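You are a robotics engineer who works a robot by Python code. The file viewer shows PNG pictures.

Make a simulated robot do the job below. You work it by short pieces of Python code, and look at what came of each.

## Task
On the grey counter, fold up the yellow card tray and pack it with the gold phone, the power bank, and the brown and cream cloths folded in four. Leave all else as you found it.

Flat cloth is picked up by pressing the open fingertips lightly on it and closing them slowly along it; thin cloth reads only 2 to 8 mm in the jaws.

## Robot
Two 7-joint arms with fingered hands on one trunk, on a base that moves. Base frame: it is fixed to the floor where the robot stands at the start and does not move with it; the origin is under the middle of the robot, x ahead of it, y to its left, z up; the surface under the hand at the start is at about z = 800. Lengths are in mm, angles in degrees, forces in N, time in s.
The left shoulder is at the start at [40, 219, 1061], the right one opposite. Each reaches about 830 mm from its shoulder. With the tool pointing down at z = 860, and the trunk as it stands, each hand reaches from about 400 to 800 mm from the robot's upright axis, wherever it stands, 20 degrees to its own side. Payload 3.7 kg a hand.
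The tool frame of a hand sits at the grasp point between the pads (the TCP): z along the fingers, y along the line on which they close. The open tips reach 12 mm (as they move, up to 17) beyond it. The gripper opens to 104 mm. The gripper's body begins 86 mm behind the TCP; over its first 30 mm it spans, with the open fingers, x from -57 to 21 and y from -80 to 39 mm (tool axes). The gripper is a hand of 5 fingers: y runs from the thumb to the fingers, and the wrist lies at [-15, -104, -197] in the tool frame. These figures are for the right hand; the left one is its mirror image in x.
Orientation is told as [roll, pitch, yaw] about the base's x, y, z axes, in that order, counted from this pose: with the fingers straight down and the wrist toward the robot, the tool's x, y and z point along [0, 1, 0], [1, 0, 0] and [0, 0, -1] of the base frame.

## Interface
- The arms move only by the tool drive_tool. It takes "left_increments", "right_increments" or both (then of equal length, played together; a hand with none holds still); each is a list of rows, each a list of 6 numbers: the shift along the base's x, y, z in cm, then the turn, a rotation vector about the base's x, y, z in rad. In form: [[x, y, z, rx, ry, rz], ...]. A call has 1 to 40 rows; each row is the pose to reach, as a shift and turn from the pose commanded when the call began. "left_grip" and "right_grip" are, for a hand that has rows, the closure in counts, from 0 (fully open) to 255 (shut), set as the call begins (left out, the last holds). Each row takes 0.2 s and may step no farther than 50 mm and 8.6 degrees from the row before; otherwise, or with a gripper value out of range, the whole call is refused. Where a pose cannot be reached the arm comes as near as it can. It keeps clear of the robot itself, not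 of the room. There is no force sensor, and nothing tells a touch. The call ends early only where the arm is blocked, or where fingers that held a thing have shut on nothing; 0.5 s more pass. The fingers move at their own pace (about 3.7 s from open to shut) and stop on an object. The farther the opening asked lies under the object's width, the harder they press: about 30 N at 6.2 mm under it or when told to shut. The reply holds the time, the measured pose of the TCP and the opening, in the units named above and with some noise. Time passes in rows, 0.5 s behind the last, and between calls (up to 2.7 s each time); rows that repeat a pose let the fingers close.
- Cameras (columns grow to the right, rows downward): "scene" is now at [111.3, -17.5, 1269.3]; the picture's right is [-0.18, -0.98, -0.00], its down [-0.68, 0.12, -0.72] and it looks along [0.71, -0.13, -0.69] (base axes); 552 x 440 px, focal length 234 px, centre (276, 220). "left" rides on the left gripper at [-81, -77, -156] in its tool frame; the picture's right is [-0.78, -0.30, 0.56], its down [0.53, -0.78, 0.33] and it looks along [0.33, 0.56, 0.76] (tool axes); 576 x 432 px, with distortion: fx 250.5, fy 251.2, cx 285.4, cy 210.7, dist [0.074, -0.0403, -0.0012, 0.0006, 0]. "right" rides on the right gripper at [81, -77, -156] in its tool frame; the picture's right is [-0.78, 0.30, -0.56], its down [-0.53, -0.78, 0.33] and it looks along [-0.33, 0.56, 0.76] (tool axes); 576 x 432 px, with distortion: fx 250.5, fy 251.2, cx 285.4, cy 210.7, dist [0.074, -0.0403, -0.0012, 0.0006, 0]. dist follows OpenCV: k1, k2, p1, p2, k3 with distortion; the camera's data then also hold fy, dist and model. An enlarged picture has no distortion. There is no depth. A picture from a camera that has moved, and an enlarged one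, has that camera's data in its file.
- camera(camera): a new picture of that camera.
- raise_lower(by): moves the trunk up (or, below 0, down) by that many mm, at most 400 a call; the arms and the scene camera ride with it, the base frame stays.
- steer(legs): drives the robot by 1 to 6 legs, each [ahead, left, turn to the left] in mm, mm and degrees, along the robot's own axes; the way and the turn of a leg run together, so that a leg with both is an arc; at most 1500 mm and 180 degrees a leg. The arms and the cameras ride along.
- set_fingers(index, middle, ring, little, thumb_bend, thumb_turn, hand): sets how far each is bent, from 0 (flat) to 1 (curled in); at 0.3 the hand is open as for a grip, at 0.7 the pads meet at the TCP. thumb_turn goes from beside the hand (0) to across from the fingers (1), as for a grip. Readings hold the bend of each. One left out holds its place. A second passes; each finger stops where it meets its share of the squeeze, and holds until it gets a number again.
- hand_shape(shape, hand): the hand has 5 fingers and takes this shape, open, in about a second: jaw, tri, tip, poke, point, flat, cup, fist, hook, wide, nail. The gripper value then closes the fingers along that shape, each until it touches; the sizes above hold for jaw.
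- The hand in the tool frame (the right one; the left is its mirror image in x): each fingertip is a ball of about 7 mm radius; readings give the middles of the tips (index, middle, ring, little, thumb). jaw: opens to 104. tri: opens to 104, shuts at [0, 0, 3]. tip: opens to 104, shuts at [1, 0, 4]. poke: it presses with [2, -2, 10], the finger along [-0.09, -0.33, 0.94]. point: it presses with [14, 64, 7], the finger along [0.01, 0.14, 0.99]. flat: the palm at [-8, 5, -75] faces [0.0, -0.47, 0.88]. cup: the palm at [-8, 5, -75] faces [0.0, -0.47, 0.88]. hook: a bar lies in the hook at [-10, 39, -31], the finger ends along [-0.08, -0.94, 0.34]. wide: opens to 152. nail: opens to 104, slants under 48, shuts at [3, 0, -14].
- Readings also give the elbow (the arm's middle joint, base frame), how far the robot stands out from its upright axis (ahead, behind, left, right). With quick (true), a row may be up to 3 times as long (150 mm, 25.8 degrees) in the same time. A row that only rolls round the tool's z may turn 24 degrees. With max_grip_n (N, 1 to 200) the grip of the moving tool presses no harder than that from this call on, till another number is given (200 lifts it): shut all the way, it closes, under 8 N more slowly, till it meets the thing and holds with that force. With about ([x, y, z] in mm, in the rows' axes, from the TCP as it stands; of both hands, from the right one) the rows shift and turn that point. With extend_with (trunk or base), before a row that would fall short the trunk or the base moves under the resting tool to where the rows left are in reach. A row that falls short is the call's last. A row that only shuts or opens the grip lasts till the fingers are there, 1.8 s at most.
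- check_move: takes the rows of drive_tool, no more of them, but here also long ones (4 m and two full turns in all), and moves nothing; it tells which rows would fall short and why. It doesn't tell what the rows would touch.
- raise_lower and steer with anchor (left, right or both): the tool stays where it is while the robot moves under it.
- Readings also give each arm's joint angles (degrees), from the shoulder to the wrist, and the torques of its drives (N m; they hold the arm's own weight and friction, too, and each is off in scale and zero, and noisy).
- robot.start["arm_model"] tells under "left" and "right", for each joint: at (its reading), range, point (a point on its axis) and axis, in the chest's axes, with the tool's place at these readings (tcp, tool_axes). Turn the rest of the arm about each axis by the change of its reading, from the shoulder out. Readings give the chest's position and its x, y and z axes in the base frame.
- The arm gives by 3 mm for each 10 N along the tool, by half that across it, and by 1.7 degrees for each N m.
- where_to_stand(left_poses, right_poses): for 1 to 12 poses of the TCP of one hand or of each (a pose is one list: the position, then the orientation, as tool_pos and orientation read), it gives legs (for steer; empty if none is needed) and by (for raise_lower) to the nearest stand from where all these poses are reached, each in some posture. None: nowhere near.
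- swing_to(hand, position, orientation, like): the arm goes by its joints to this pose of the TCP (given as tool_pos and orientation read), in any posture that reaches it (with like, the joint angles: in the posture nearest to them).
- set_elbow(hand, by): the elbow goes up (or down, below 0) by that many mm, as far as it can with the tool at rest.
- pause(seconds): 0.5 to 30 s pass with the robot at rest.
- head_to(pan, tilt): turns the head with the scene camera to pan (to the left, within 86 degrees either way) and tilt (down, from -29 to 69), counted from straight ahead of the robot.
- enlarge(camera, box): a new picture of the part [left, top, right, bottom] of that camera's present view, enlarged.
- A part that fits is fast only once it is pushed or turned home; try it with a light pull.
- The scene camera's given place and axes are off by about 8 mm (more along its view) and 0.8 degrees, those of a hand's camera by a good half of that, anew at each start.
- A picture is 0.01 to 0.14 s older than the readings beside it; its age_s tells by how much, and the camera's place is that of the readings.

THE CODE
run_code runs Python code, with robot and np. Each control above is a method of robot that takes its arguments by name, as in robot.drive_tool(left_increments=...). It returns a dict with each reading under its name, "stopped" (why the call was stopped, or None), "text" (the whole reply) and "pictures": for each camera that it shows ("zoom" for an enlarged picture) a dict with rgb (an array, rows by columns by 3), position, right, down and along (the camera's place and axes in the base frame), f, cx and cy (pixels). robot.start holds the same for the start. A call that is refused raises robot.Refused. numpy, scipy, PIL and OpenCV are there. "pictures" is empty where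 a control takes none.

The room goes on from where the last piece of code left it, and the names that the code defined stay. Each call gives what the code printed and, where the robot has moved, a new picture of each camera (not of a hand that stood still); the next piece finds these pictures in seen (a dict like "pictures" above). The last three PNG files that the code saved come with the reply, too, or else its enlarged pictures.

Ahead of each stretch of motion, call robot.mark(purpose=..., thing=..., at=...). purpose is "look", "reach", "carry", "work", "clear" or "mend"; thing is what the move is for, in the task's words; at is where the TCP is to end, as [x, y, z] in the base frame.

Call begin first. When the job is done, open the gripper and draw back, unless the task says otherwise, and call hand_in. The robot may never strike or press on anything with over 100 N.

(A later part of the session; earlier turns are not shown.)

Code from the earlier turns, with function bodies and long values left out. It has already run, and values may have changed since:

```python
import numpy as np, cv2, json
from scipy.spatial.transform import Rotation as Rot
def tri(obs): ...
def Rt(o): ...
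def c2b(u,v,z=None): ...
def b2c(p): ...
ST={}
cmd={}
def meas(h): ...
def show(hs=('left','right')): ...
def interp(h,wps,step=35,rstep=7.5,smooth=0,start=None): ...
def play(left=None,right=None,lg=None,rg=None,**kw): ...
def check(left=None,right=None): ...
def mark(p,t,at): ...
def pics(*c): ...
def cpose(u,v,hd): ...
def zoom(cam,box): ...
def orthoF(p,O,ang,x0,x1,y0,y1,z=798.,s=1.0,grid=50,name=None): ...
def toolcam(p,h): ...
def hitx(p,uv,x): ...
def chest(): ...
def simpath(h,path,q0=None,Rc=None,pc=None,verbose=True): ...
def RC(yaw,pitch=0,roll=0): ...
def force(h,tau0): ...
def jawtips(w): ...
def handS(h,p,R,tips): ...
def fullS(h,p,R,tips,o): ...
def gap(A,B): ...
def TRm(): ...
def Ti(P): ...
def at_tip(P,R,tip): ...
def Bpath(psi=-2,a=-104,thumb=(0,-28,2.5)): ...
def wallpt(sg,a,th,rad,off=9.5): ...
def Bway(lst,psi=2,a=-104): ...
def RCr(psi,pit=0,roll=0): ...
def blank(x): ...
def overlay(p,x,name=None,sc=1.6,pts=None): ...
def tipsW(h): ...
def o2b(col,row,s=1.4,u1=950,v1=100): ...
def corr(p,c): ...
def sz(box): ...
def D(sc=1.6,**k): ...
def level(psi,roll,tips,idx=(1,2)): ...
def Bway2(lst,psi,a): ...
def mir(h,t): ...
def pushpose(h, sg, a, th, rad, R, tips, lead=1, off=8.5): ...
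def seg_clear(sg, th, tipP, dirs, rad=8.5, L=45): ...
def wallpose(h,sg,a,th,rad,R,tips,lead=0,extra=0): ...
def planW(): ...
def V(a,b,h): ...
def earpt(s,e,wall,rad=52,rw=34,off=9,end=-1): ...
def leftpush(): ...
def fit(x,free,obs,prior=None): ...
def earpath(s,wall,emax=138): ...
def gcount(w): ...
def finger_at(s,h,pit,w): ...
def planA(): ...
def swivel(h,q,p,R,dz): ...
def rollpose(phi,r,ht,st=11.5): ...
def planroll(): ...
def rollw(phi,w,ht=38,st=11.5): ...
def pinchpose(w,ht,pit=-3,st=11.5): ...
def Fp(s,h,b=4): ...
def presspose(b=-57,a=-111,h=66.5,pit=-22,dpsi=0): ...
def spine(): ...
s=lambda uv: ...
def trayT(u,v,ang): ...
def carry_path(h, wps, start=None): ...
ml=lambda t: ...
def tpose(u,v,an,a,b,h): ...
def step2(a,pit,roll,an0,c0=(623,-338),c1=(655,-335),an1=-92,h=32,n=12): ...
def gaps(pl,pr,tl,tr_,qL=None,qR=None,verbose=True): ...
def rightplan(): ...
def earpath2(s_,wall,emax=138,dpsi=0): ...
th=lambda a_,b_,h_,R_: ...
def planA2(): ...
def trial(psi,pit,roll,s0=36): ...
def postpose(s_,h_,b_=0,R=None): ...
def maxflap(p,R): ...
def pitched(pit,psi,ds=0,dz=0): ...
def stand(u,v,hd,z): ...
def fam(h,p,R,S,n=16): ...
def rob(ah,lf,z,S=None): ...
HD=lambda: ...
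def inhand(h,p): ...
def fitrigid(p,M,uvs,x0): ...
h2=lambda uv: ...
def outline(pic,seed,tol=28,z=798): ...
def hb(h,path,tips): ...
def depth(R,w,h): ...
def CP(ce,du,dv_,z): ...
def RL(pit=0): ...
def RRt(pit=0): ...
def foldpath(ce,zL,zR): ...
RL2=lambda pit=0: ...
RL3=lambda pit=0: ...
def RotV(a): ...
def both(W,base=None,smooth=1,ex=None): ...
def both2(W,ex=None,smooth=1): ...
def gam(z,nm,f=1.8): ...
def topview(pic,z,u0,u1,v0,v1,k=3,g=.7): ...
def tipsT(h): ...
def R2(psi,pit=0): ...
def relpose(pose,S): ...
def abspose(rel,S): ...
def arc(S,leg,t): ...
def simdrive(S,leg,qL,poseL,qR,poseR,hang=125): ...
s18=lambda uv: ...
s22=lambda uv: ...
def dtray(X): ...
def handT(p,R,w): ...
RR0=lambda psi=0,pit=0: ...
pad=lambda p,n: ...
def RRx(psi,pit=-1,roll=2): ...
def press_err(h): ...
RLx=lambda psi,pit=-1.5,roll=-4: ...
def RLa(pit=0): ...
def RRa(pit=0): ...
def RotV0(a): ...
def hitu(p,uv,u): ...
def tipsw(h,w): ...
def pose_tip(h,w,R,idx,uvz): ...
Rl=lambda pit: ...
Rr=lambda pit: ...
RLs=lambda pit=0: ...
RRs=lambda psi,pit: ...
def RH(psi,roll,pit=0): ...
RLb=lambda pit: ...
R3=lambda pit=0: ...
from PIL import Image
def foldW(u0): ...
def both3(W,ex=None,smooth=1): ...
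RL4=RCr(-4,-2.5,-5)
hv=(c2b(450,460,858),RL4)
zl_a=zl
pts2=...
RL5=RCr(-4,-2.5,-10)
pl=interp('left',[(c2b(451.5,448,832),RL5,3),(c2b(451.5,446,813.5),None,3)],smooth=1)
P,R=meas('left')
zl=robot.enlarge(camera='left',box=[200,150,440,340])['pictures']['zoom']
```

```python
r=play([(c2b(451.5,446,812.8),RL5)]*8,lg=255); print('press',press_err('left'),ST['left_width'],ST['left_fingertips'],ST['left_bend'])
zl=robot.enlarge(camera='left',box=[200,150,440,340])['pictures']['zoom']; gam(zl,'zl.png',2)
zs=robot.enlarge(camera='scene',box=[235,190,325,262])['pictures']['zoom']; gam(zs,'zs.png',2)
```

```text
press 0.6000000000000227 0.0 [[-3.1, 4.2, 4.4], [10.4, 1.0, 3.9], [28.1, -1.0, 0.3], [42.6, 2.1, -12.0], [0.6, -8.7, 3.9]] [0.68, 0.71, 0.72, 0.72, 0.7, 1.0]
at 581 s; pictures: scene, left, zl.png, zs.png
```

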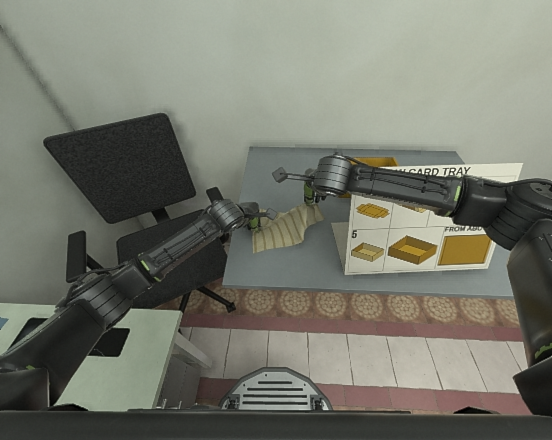

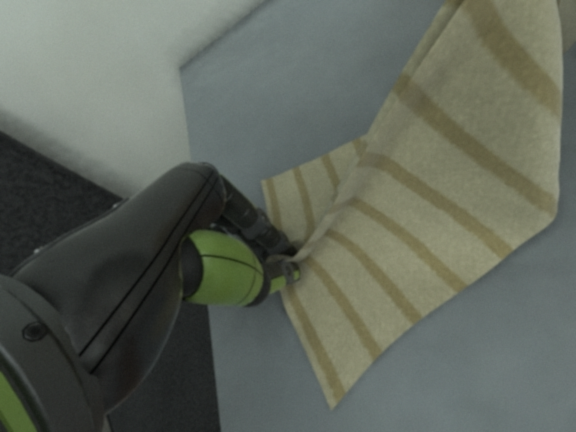

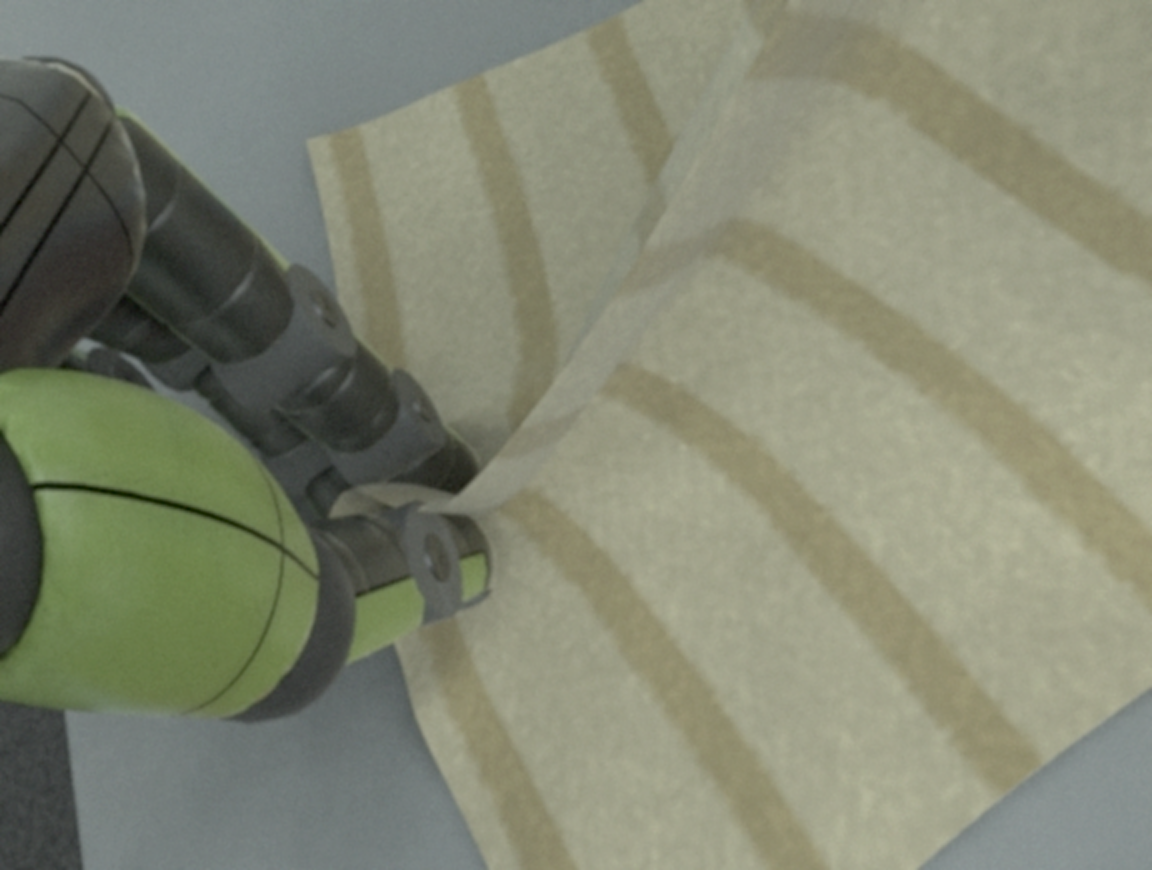

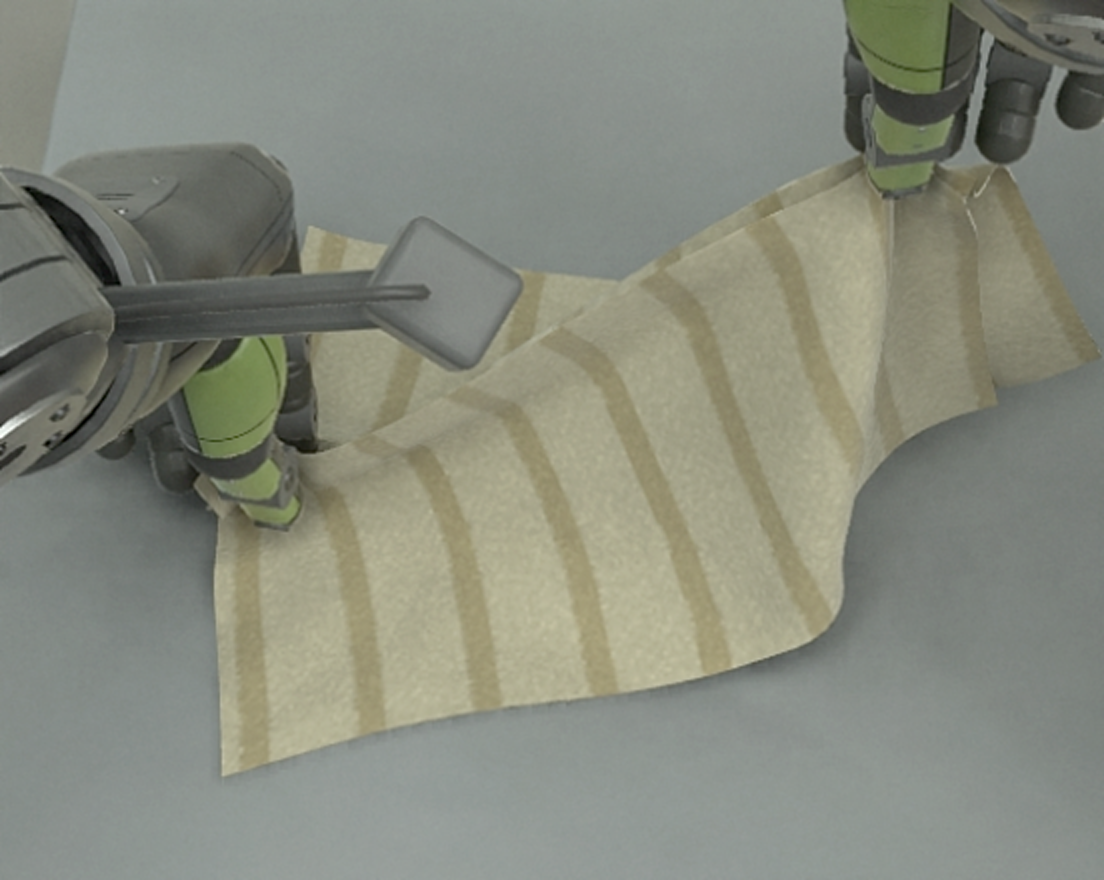

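```python
Cr=b2c(cmd['right'][0]); RLt=RotV(-4)@RCr(-4,-1,-6)
rv=Rot.from_matrix(RLt@RL5.T).as_rotvec()
pl=[]
for t in np.linspace(0,1,11)[1:]:
    tt=t*t*(3-2*t)*.4+.6*t
    a=np.radians(-39.0*(1-tt)-0.5*tt); rad=200.3+6.5*tt
    pl.append((c2b(451.5+(467-451.5)*tt,Cr[1]+rad*np.cos(a),Cr[2]+rad*np.sin(a)),Rot.from_rotvec(rv*tt).as_matrix()@RL5))
print([b2c(x[0]).round().tolist() for x in pl])
check(left=pl); gaps(pl,[cmd['right']],jawtips(0),jawtips(0),verbose=False)
r=play(pl); show()
print(ST['left_fingertips'])
zs=robot.enlarge(camera='scene',box=[205,160,335,264])['pictures']['zoom']; gam(zs,'zs.png',2)
lc,rc=pics('left','right'); gam(lc,'lc.png',1.5); gam(rc,'rc.png',1.5)
```

```text
[[453.0, 452.0, 820.0], [454.0, 459.0, 830.0], [456.0, 467.0, 842.0], [457.0, 475.0, 855.0], [459.0, 482.0, 870.0], [461.0, 487.0, 886.0], [463.0, 492.0, 901.0], [464.0, 495.0, 915.0], [466.0, 496.0, 927.0], [467.0, 497.0, 937.0]]
left every row is in reach
left fingertips at the last pose, as now bent (base frame): [[554.0, 400.0, 934.0], [554.0, 414.0, 932.0], [557.0, 431.0, 934.0], [562.0, 446.0, 945.0], [542.0, 407.0, 932.0]]
gaps [51, 44, 36, 28, 19, 12, 6, 2, -1, -1]
t 583.6 stopped None base [-42.9, 403.5, -10.6] chest z 1211.6
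left pos [549.8 403.  936.8] c [467.2 496.4 936.8] ori [-6.2, -5.1, -14.3] err [ 0.1 -0.6 -0.4] w 0.0 jaw
    q [51.2, 29.7, -51.6, 97.0, 30.8, -74.2, 48.4] elbow c [ 154.   749.6 1043.9] clear board 220 wall 421
right pos [499.  202.7 938.4] c [453.7 290.2 938.4] ori [3.1, -4.1, -14.4] err [ 0.   0.  -0.6] w 0.0 jaw
    q [80.2, 32.3, -92.4, 98.4, 40.4, -69.9, 80.8] elbow c [ 195.8   13.8 1163.9] clear board 29 wall 436
[[-3.1, 4.2, 4.4], [10.4, 1.0, 3.9], [28.1, -1.0, 0.3], [42.6, 2.1, -12.0], [-0.4, -8.8, 3.8]]
at 584 s; pictures: scene, left, zs.png, lc.png, rc.png
```

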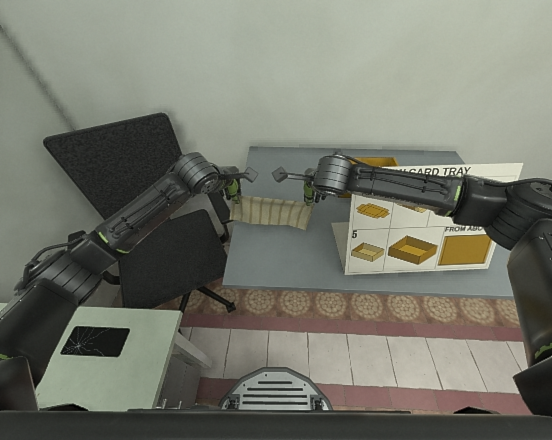

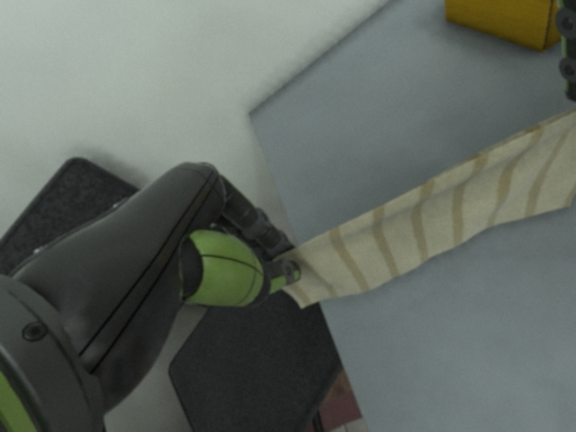

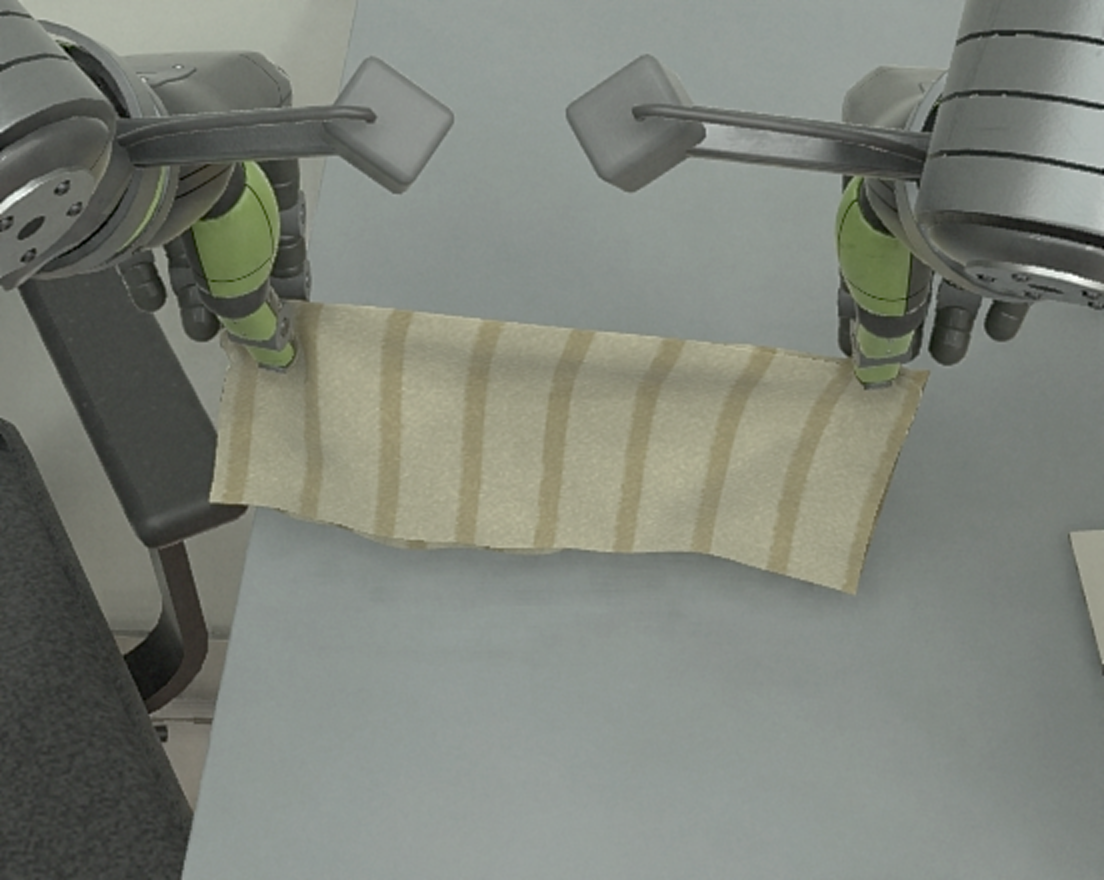

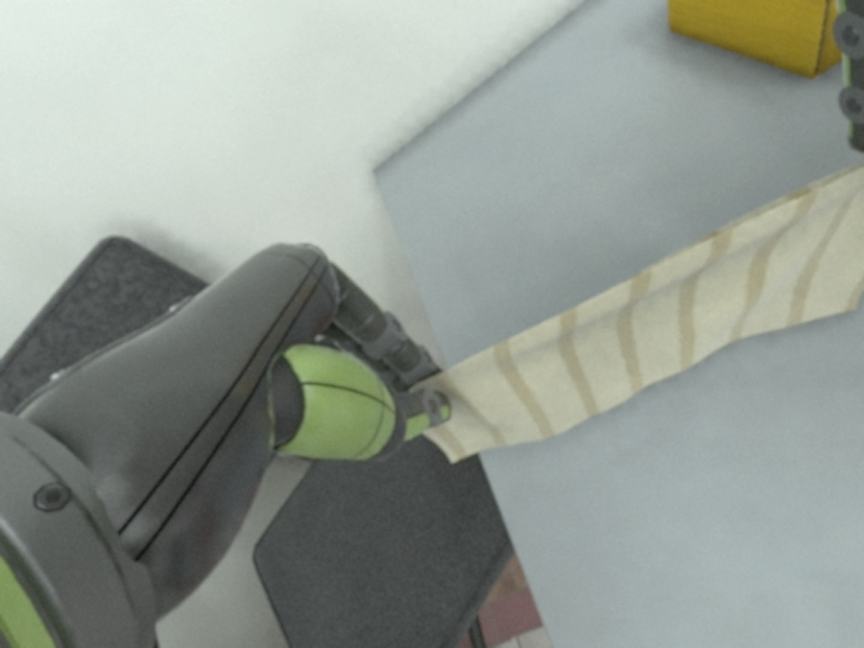

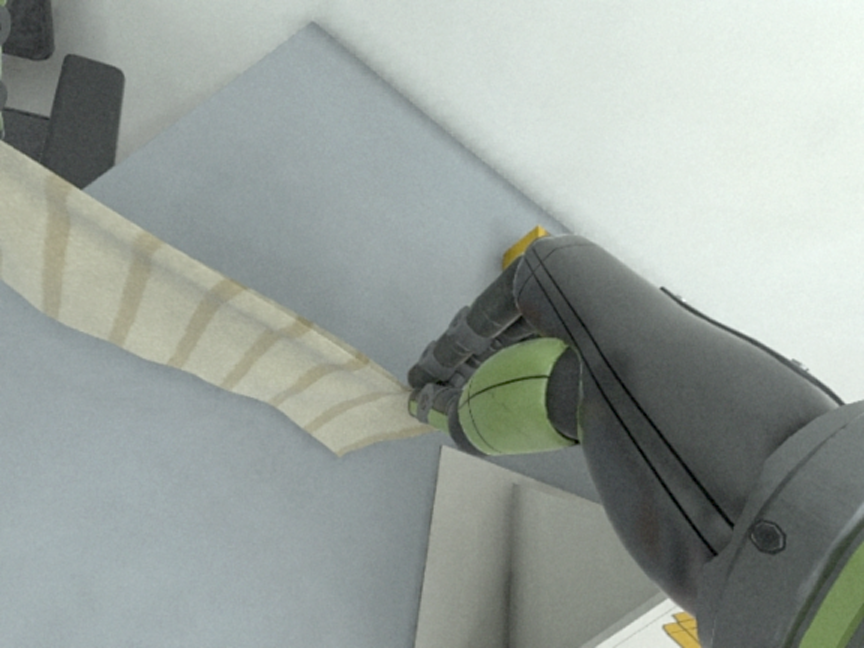

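```python
B0={'left':cmd['left'],'right':cmd['right']}
W=[(-12,0,-15,-2,2),(-38,-2,-33,-7,2),(-78,-4,-56,-13,3),(-116,-6,-82,-19,3),(-146,-7,-106,-24,3),(-162,-7,-118,-26,2)]
pl,pr=both3(W)
print(b2c(pl[-1][0]),b2c(pr[-1][0]))
check(left=pl,right=pr); gaps(pl,pr,jawtips(0),jawtips(0)); print(hb('right',pr,jawtips(0)))
```

```text
[304.9 501.3 819.2] [291.6 294.5 821. ]
left every row is in reach
left fingertips at the last pose, as now bent (base frame): [[396.0, 433.0, 818.0], [398.0, 447.0, 815.0], [400.0, 464.0, 816.0], [401.0, 481.0, 826.0], [386.0, 439.0, 811.0]]
right every row is in reach
right fingertips at the last pose, as now bent (base frame): [[346.0, 238.0, 819.0], [342.0, 224.0, 818.0], [334.0, 210.0, 819.0], [327.0, 195.0, 830.0], [335.0, 235.0, 814.0]]
left end q [  7.4  40.7 -57.2 119.2 -37.7 -54.2  82.6] elbow c [-29.7 801.5 963.7] min board 220 wall 426 err 0.0
right end q [  53.2   33.2 -113.2  118.9  -25.2  -93.6  113.4] elbow c [ 138.9   10.  1041. ] min board 28 wall 441 err 0.0
gaps [-1, -1, -1, -1, -1, -1, -1, -1, -1, -1, -1, -1, -1, -1, -1]
30.745752812657116
at 584 s; pictures: scene
```

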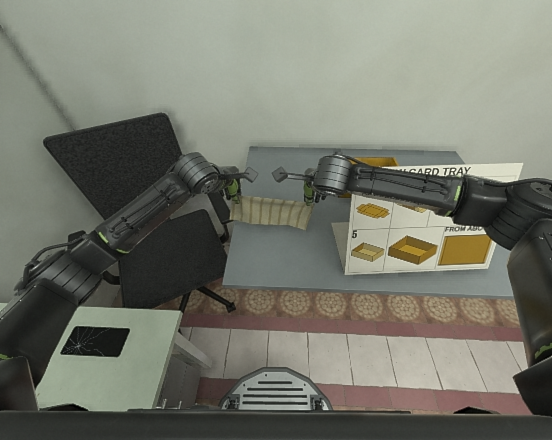

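```python
pl=[(p+np.array([0,0,3.5*(i+1)/len(pl)]),R) for i,(p,R) in enumerate(pl)]
mark('work','cream cloth',pl[-1][0])
r=play(pl,pr); show(); print(ST['left_fingertips'])
zs=robot.enlarge(camera='scene',box=[195,200,345,320])['pictures']['zoom']; gam(zs,'zs.png',2)
lc,rc=pics('left','right'); gam(lc,'lc.png',1.5); gam(rc,'rc.png',1.5)
```

```text
t 587.5 stopped None base [-42.9, 403.5, -10.6] chest z 1212.3
left pos [390.8 438.1 822.7] c [304.4 502.  822.7] ori [-6.1, -31.2, -14.4] err [-0.4  0.7  0. ] w 0.0 jaw
    q [6.8, 40.8, -56.4, 119.7, -37.5, -53.9, 82.0] elbow c [-33.6 801.2 965. ] clear board 287 wall 618
right pos [340.  236.5 820.8] c [291.2 294.5 820.8] ori [3.0, -30.2, -14.6] err [-0.4  0.1 -0.2] w 0.0 jaw
    q [53.4, 32.9, -113.6, 118.7, -25.2, -94.0, 113.7] elbow c [ 138.4   10.4 1042. ] clear board 90 wall 634
[[-3.1, 4.2, 4.4], [11.0, 0.7, 2.9], [28.1, -1.0, 0.3], [42.6, 2.1, -12.0], [0.5, -9.2, 4.7]]
at 588 s; pictures: scene, right, left, zs.png, lc.png, rc.png
```

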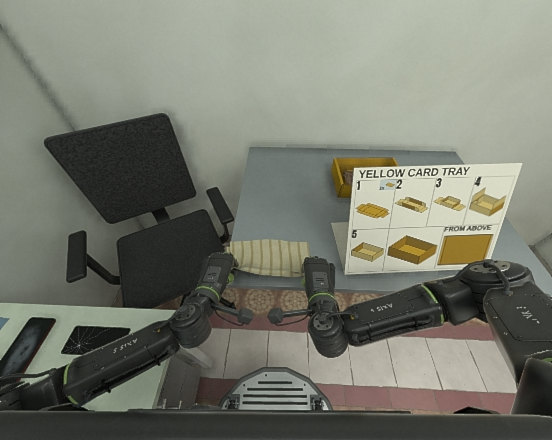

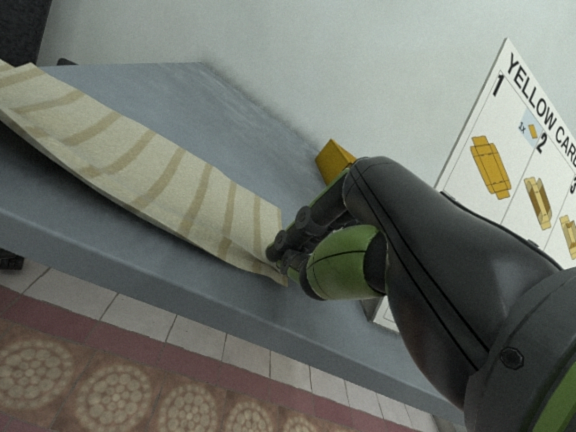

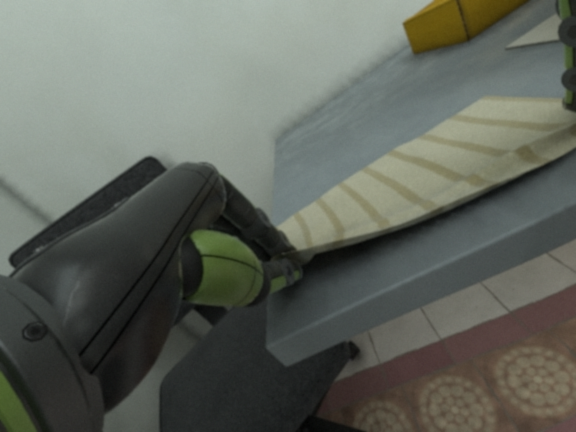

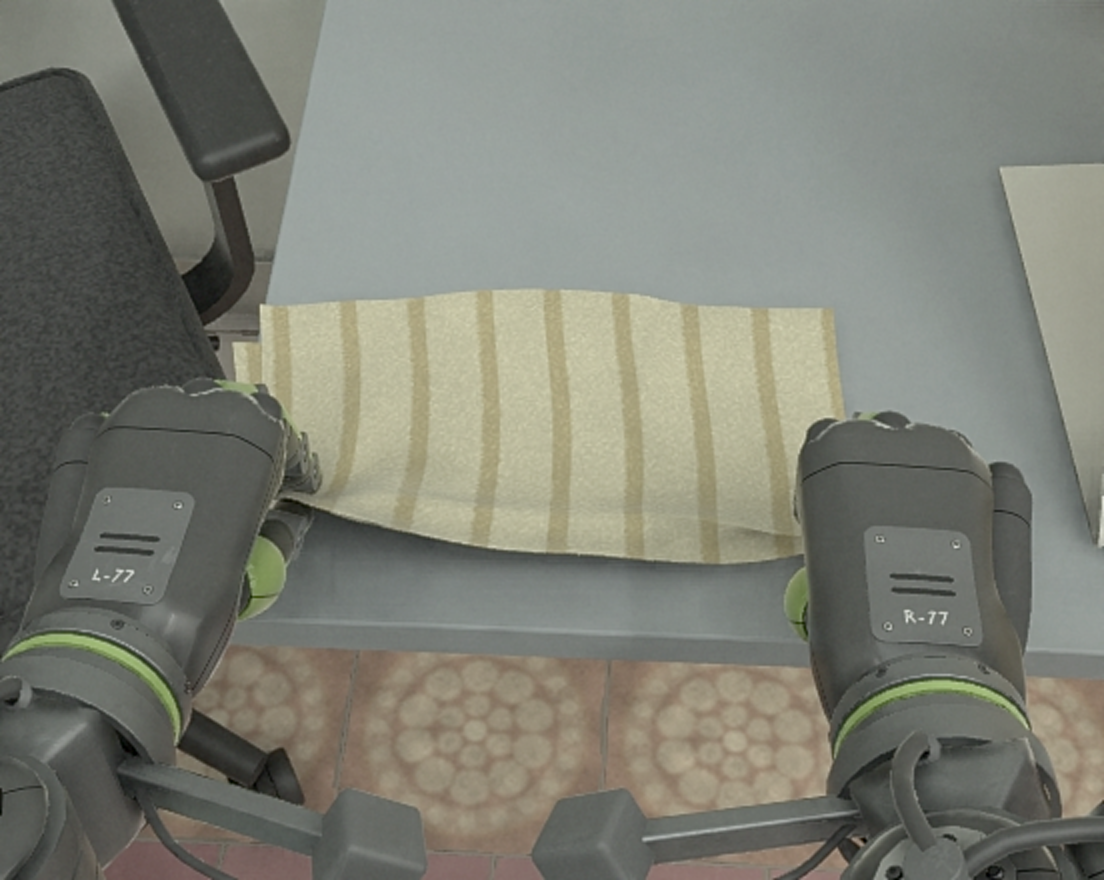

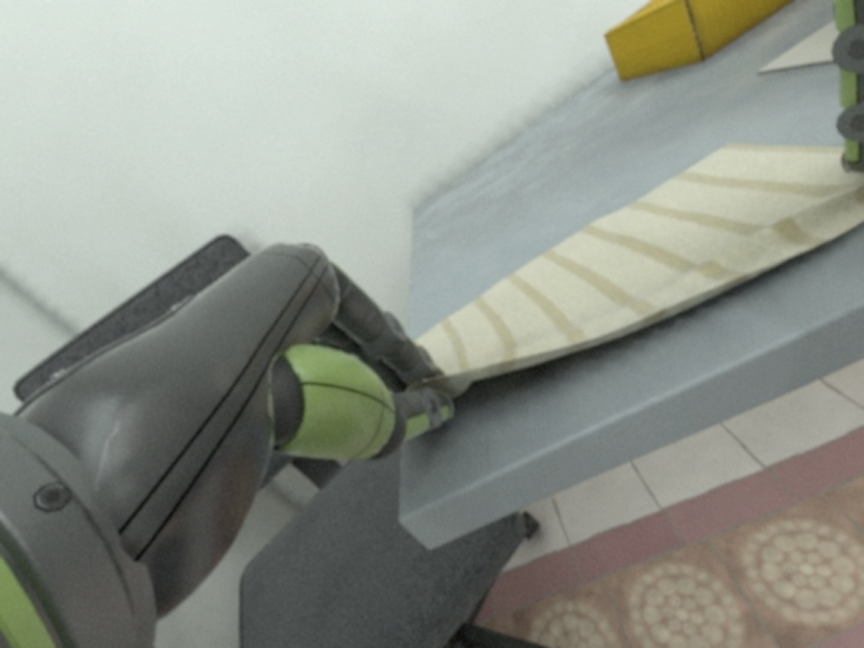

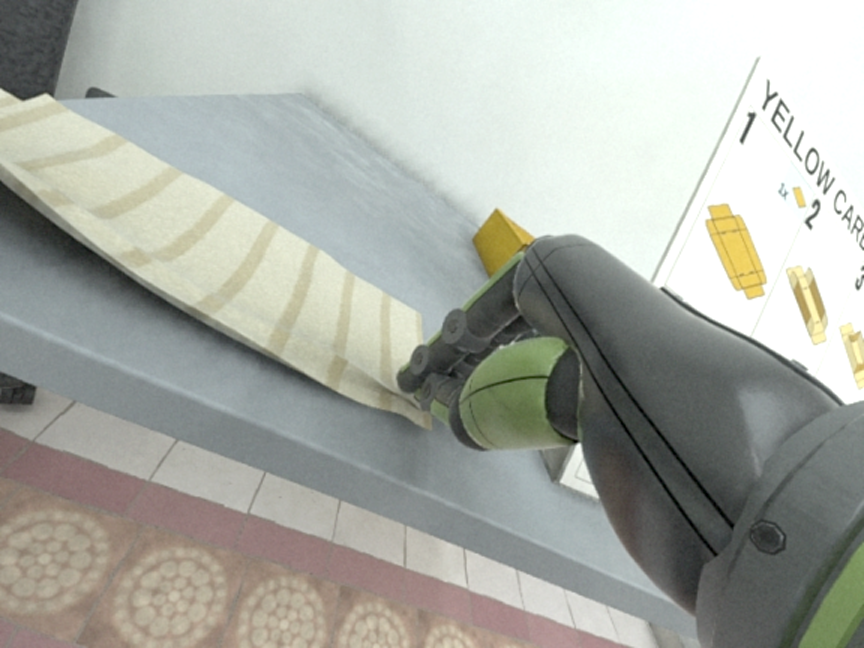

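```python
B0={'left':cmd['left'],'right':cmd['right']}
mark('clear','cream cloth',cmd['left'][0]+np.array([-15,0,40]))
pl,pr=both3([(0,0,0.5,0,5),(-12,0,5,2,2),(-16,0,18,6,2),(-10,0,42,14,2)],smooth=0)
gaps(pl,pr,jawtips(24),jawtips(24))
r=play(pl,pr,lg=gcount(24),rg=gcount(24)); show()
zs=robot.enlarge(camera='scene',box=[195,200,345,320])['pictures']['zoom']; gam(zs,'zs.png',2)
lc,rc=pics('left','right'); gam(lc,'lc.png',1.5); gam(rc,'rc.png',1.5)
```

```text
left end q [ 17.6  42.1 -54.9 129.7  -6.9 -70.3  67.1] elbow c [ 10.9 808.4 981.4] min board 284 wall 608 err 0.0
right end q [  60.6   36.9 -104.7  128.8   -1.2  -91.8  105.8] elbow c [ 149.3   -6.3 1079.1] min board 87 wall 623 err 0.0
gaps [-1, -1, -1, -1, -1, -1, -1, -1, -1, -1, -1]
t 592.1 stopped None base [-42.9, 403.5, -10.6] chest z 1211.0
left pos [381.3 440.2 864.8] c [294.7 502.3 864.8] ori [-6.1, -17.0, -14.3] err [-0.2  0.3  0.1] w 25.0 jaw
    q [17.8, 42.8, -55.1, 130.6, -6.9, -70.7, 67.7] elbow c [ 11.7 809.8 983. ] clear board 296 wall 610
right pos [330.1 239.  862.6] c [281.  295.2 862.6] ori [3.1, -15.8, -14.7] err [-0.6  0.1 -0.4] w 22.6 jaw
    q [60.5, 36.7, -104.4, 129.5, -1.0, -92.7, 105.7] elbow c [ 150.7   -6.6 1076. ] clear board 104 wall 626
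at 592 s; pictures: scene, right, left, zs.png, lc.png, rc.png
```

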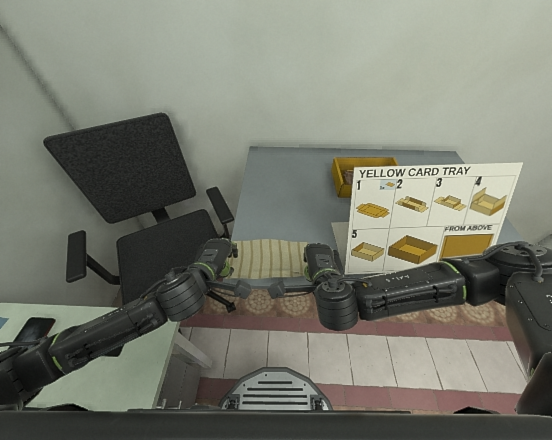

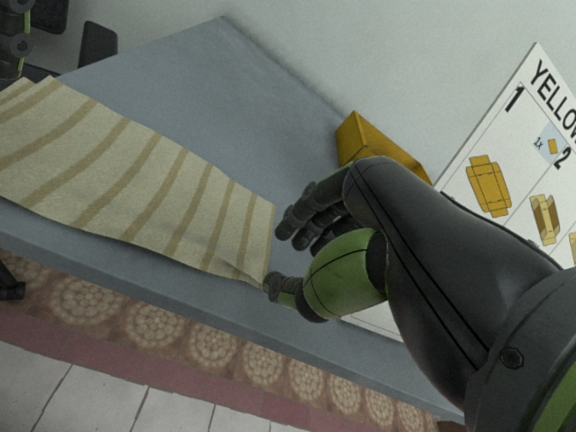

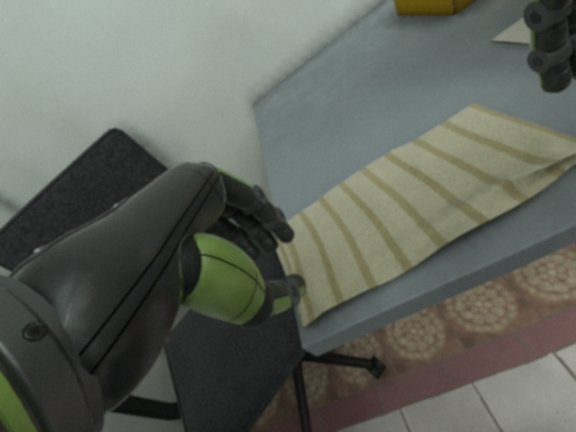

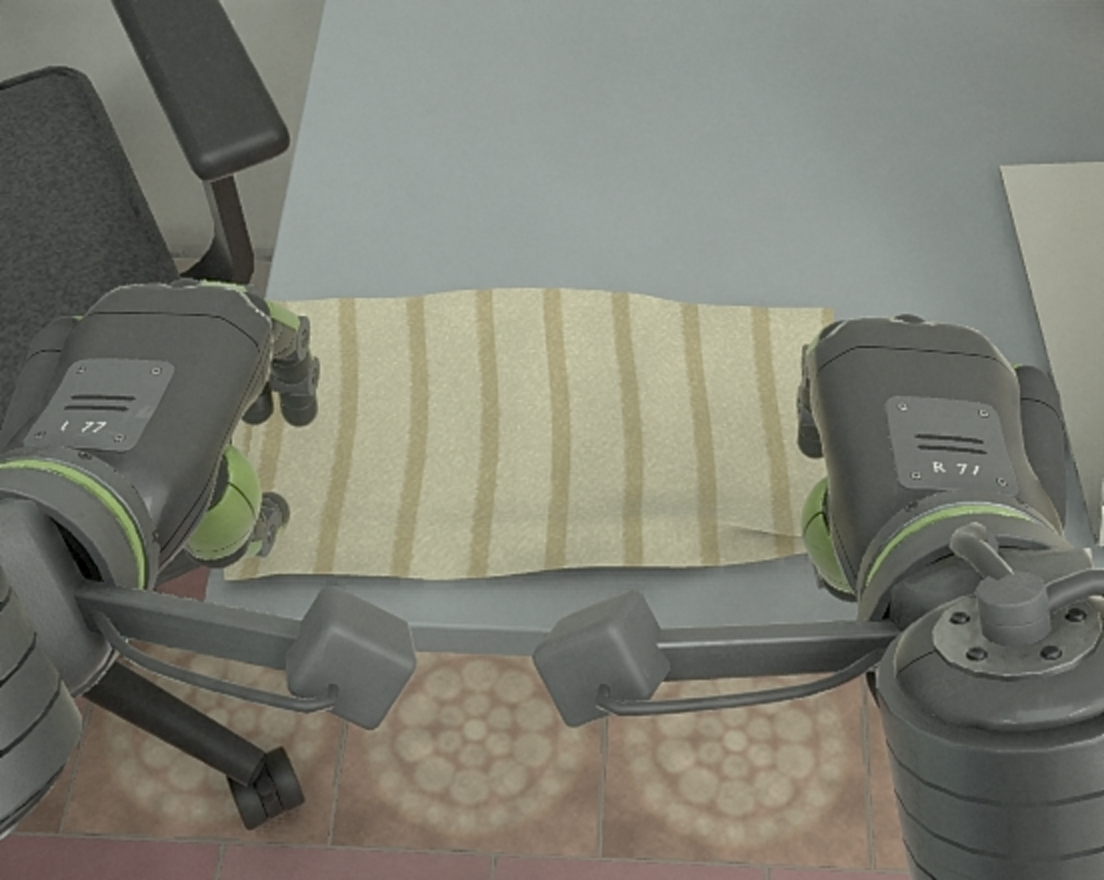

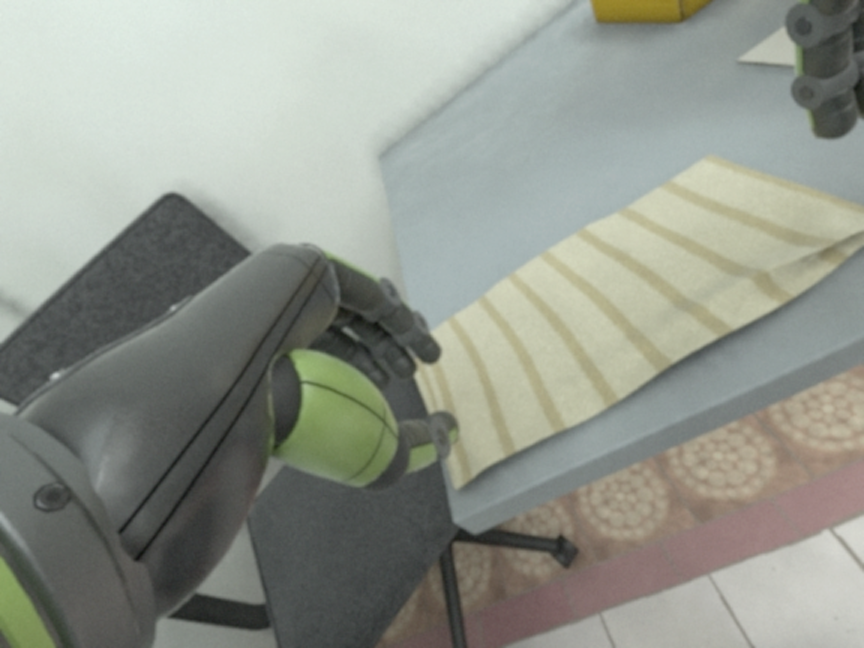

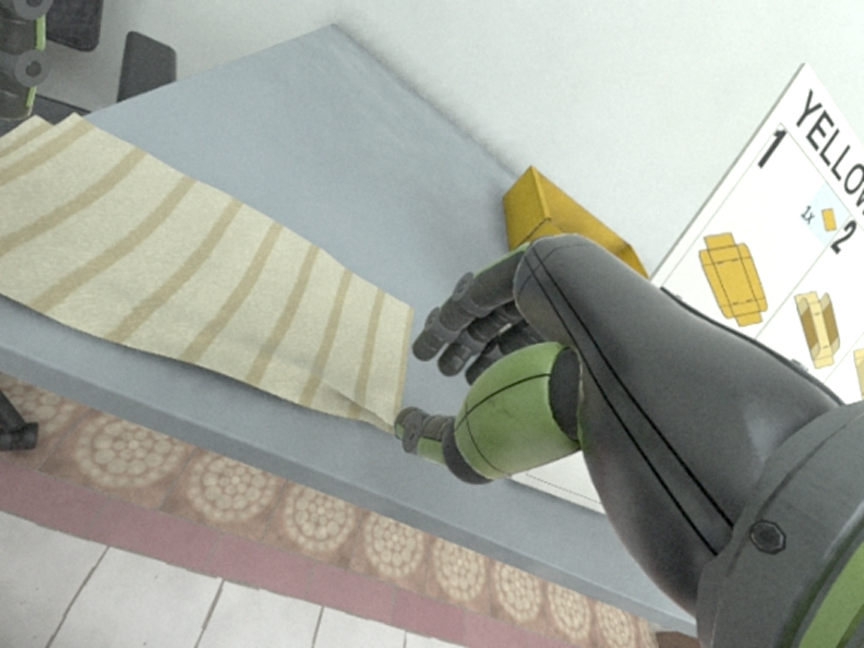

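```python
Image.fromarray(topview(lc,803,240,460,240,560,k=3)).save('tl.png')
Image.fromarray(topview(zs,802,240,460,240,560,k=3)).save('tv.png')
R4=lambda pit=0,psi=-91: Rot.from_rotvec(c2b(-np.sin(np.radians(psi)),np.cos(np.radians(psi)),0)*np.radians(pit)).as_matrix()@RCr(psi,-1.3,-1)
park=(rob(300,-330,822),Rt([-0.1,-7.9,-22.8]))
pr=interp('right',[(c2b(245,262,866),None),(c2b(212,180,845),park[1]),park],step=40,smooth=1)
pl=interp('left',[(c2b(320,500,880),RotV(-6)@RCr(-30,-1,-4)),(c2b(345,460,878),RCr(-65,-1,-2)),(c2b(352,401,845),R4())],step=30,rstep=7.5,smooth=1)
print(len(pl),len(pr)); check(left=pl,right=pr); gaps(pl,pr,jawtips(40),jawtips(24)); print(hb('right',pr,jawtips(24)))
```

```text
13 9
left every row is in reach
left fingertips at the last pose, as now bent (base frame): [[410.0, 313.0, 841.0], [426.0, 309.0, 841.0], [442.0, 306.0, 845.0], [457.0, 301.0, 858.0], [424.0, 350.0, 841.0]]
right every row is in reach
right fingertips at the last pose, as now bent (base frame): [[212.0, 22.0, 820.0], [205.0, 5.0, 820.0], [199.0, -9.0, 824.0], [194.0, -23.0, 837.0], [173.0, 31.0, 816.0]]
left end q [ 57.2  25.7 -71.4  81.2  88.4 -60.6 -47.1] elbow c [ 176.1  727.1 1057.5] min board 180 wall 478 err 0.0
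right end q [  56.6   84.1 -115.6  136.3  -14.3  -61.6  110. ] elbow c [ -42.1 -144.2 1177.3] min board 108 wall 642 err 0.0
gaps [29, 65, 94, 124, 153, 193, 233, 273, 311, 312, 311, 301, 292]
60.57787654963518
at 592 s; pictures: scene, tl.png, tv.png
```

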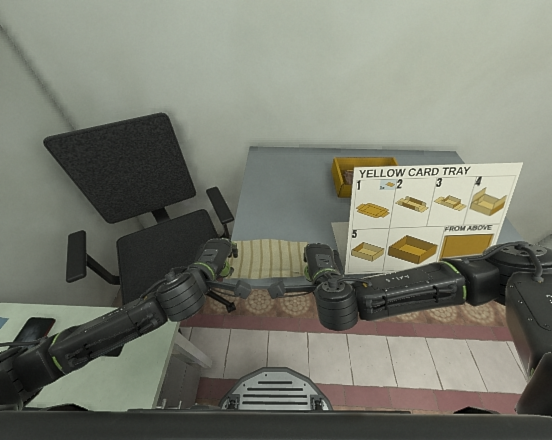

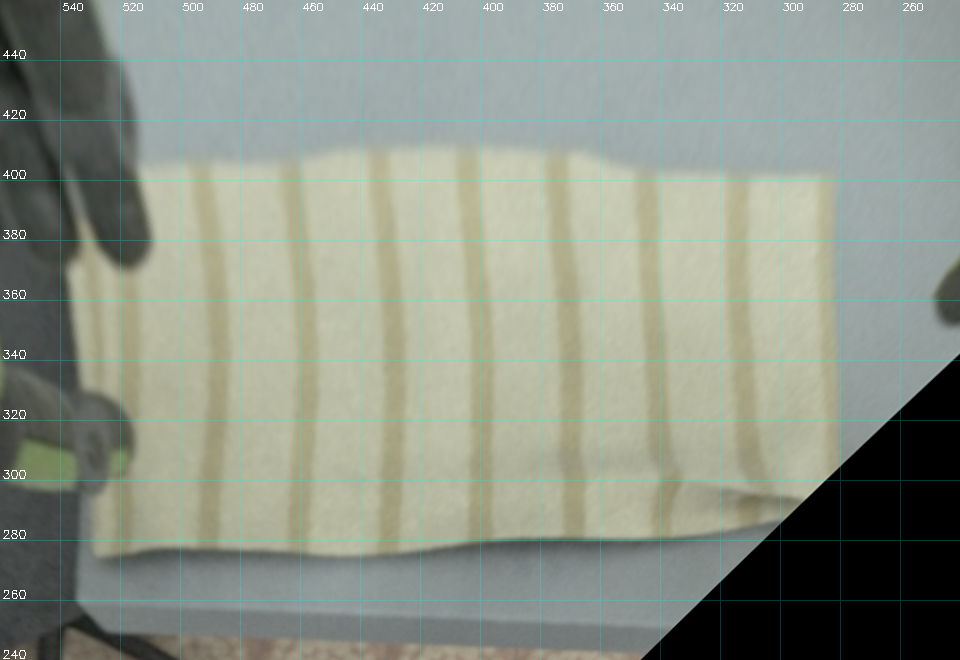

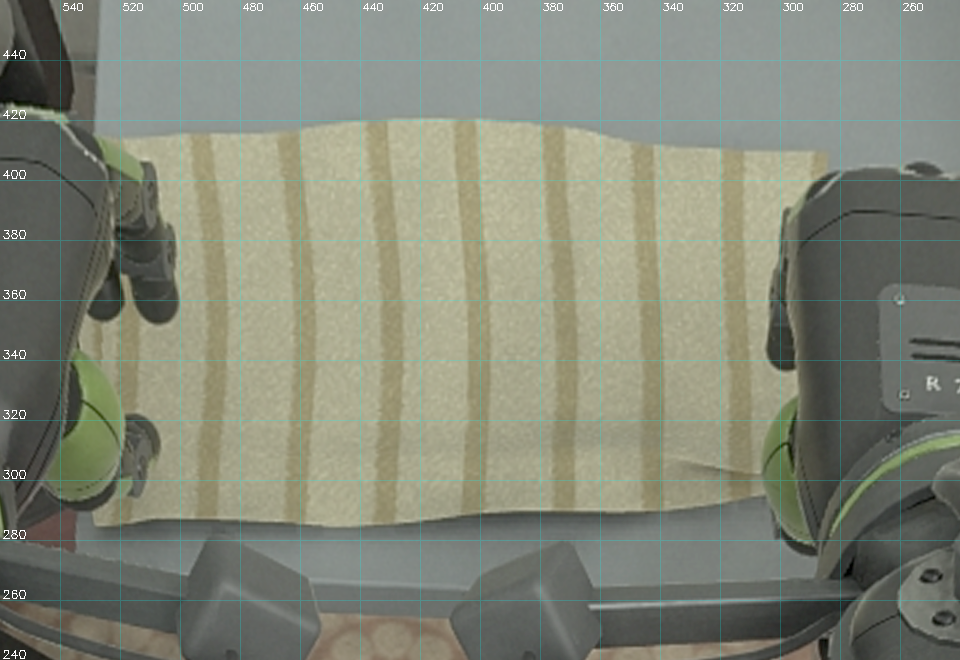

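```python
R4=lambda pit=0,psi=-89: Rot.from_rotvec(c2b(-np.sin(np.radians(psi)),np.cos(np.radians(psi)),0)*np.radians(pit)).as_matrix()@RCr(psi,-2,-1)
pl=interp('left',[(c2b(315,498,880),RotV(-6)@RCr(-30,-1,-4)),(c2b(337,455,876),RCr(-65,-1,-2)),(c2b(341,408,840),R4()),(c2b(341,405,820),None,2),(c2b(341,405,810.6),None,2)],step=30,rstep=7.5,smooth=1)
check(left=pl); gaps(pl,pr,jawtips(40),jawtips(24),verbose=False)
mark('reach','cream cloth',pl[-1][0])
r=play(pl,pr,lg=gcount(42)); print('press',press_err('left'),ST['left_width'])
P,R=meas('left'); print([b2c(P+R@np.array(t)).round(1).tolist() for t in ST['left_fingertips']])
lc,=pics('left')
Image.fromarray(topview(lc,803,240,460,240,560,k=3)).save('tl.png')
```

```text
left every row is in reach
left fingertips at the last pose, as now bent (base frame): [[400.0, 319.0, 807.0], [417.0, 315.0, 807.0], [433.0, 312.0, 811.0], [448.0, 308.0, 823.0], [413.0, 356.0, 807.0]]
gaps [28, 64, 92, 120, 149, 188, 227, 266, 304, 306, 306, 297, 291, 291, 292, 293, 295]
press 2.199999999999932 41.0
[[335.2, 375.5, 810.0], [352.7, 376.1, 809.3], [368.9, 376.2, 813.8], [383.6, 375.2, 825.7], [341.0, 432.4, 808.9]]
at 596 s; pictures: scene, right, left, tl.png
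```

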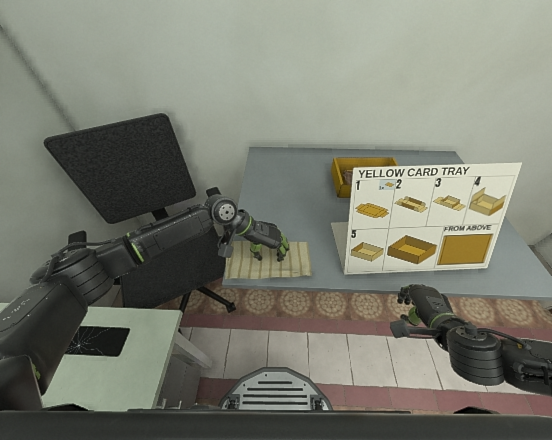

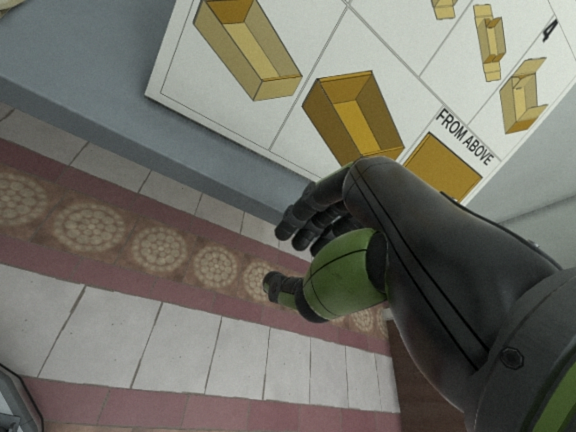

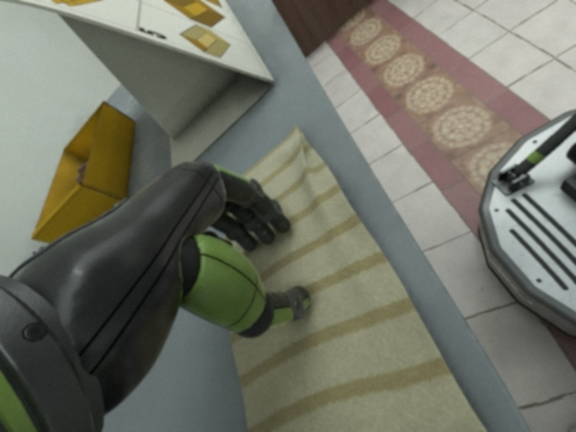

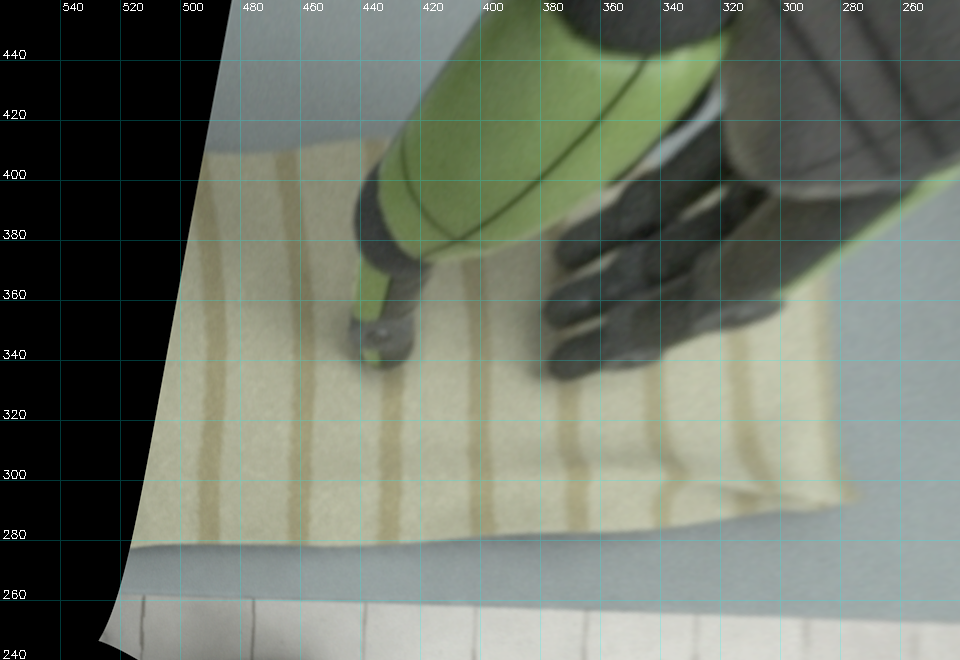

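```python
mark('work','cream cloth',cmd['left'][0])
r=play([(cmd['left'][0]-np.array([0,0,.3]),cmd['left'][1])]*10,lg=255); print('press',press_err('left'),ST['left_width'],ST['left_fingertips'])
zl=robot.enlarge(camera='left',box=[190,130,450,380])['pictures']['zoom']; gam(zl,'zl.png',2)
zs=robot.enlarge(camera='scene',box=[215,215,325,303])['pictures']['zoom']; gam(zs,'zs.png',2)
```

```text
press 1.6999999999999318 0.0 [[-6.6, 3.5, 4.0], [9.6, -1.7, 4.3], [26.8, -0.4, -0.1], [43.1, 1.9, -12.2], [0.6, -1.3, 3.2]]
at 601 s; pictures: scene, left, zl.png, zs.png
```

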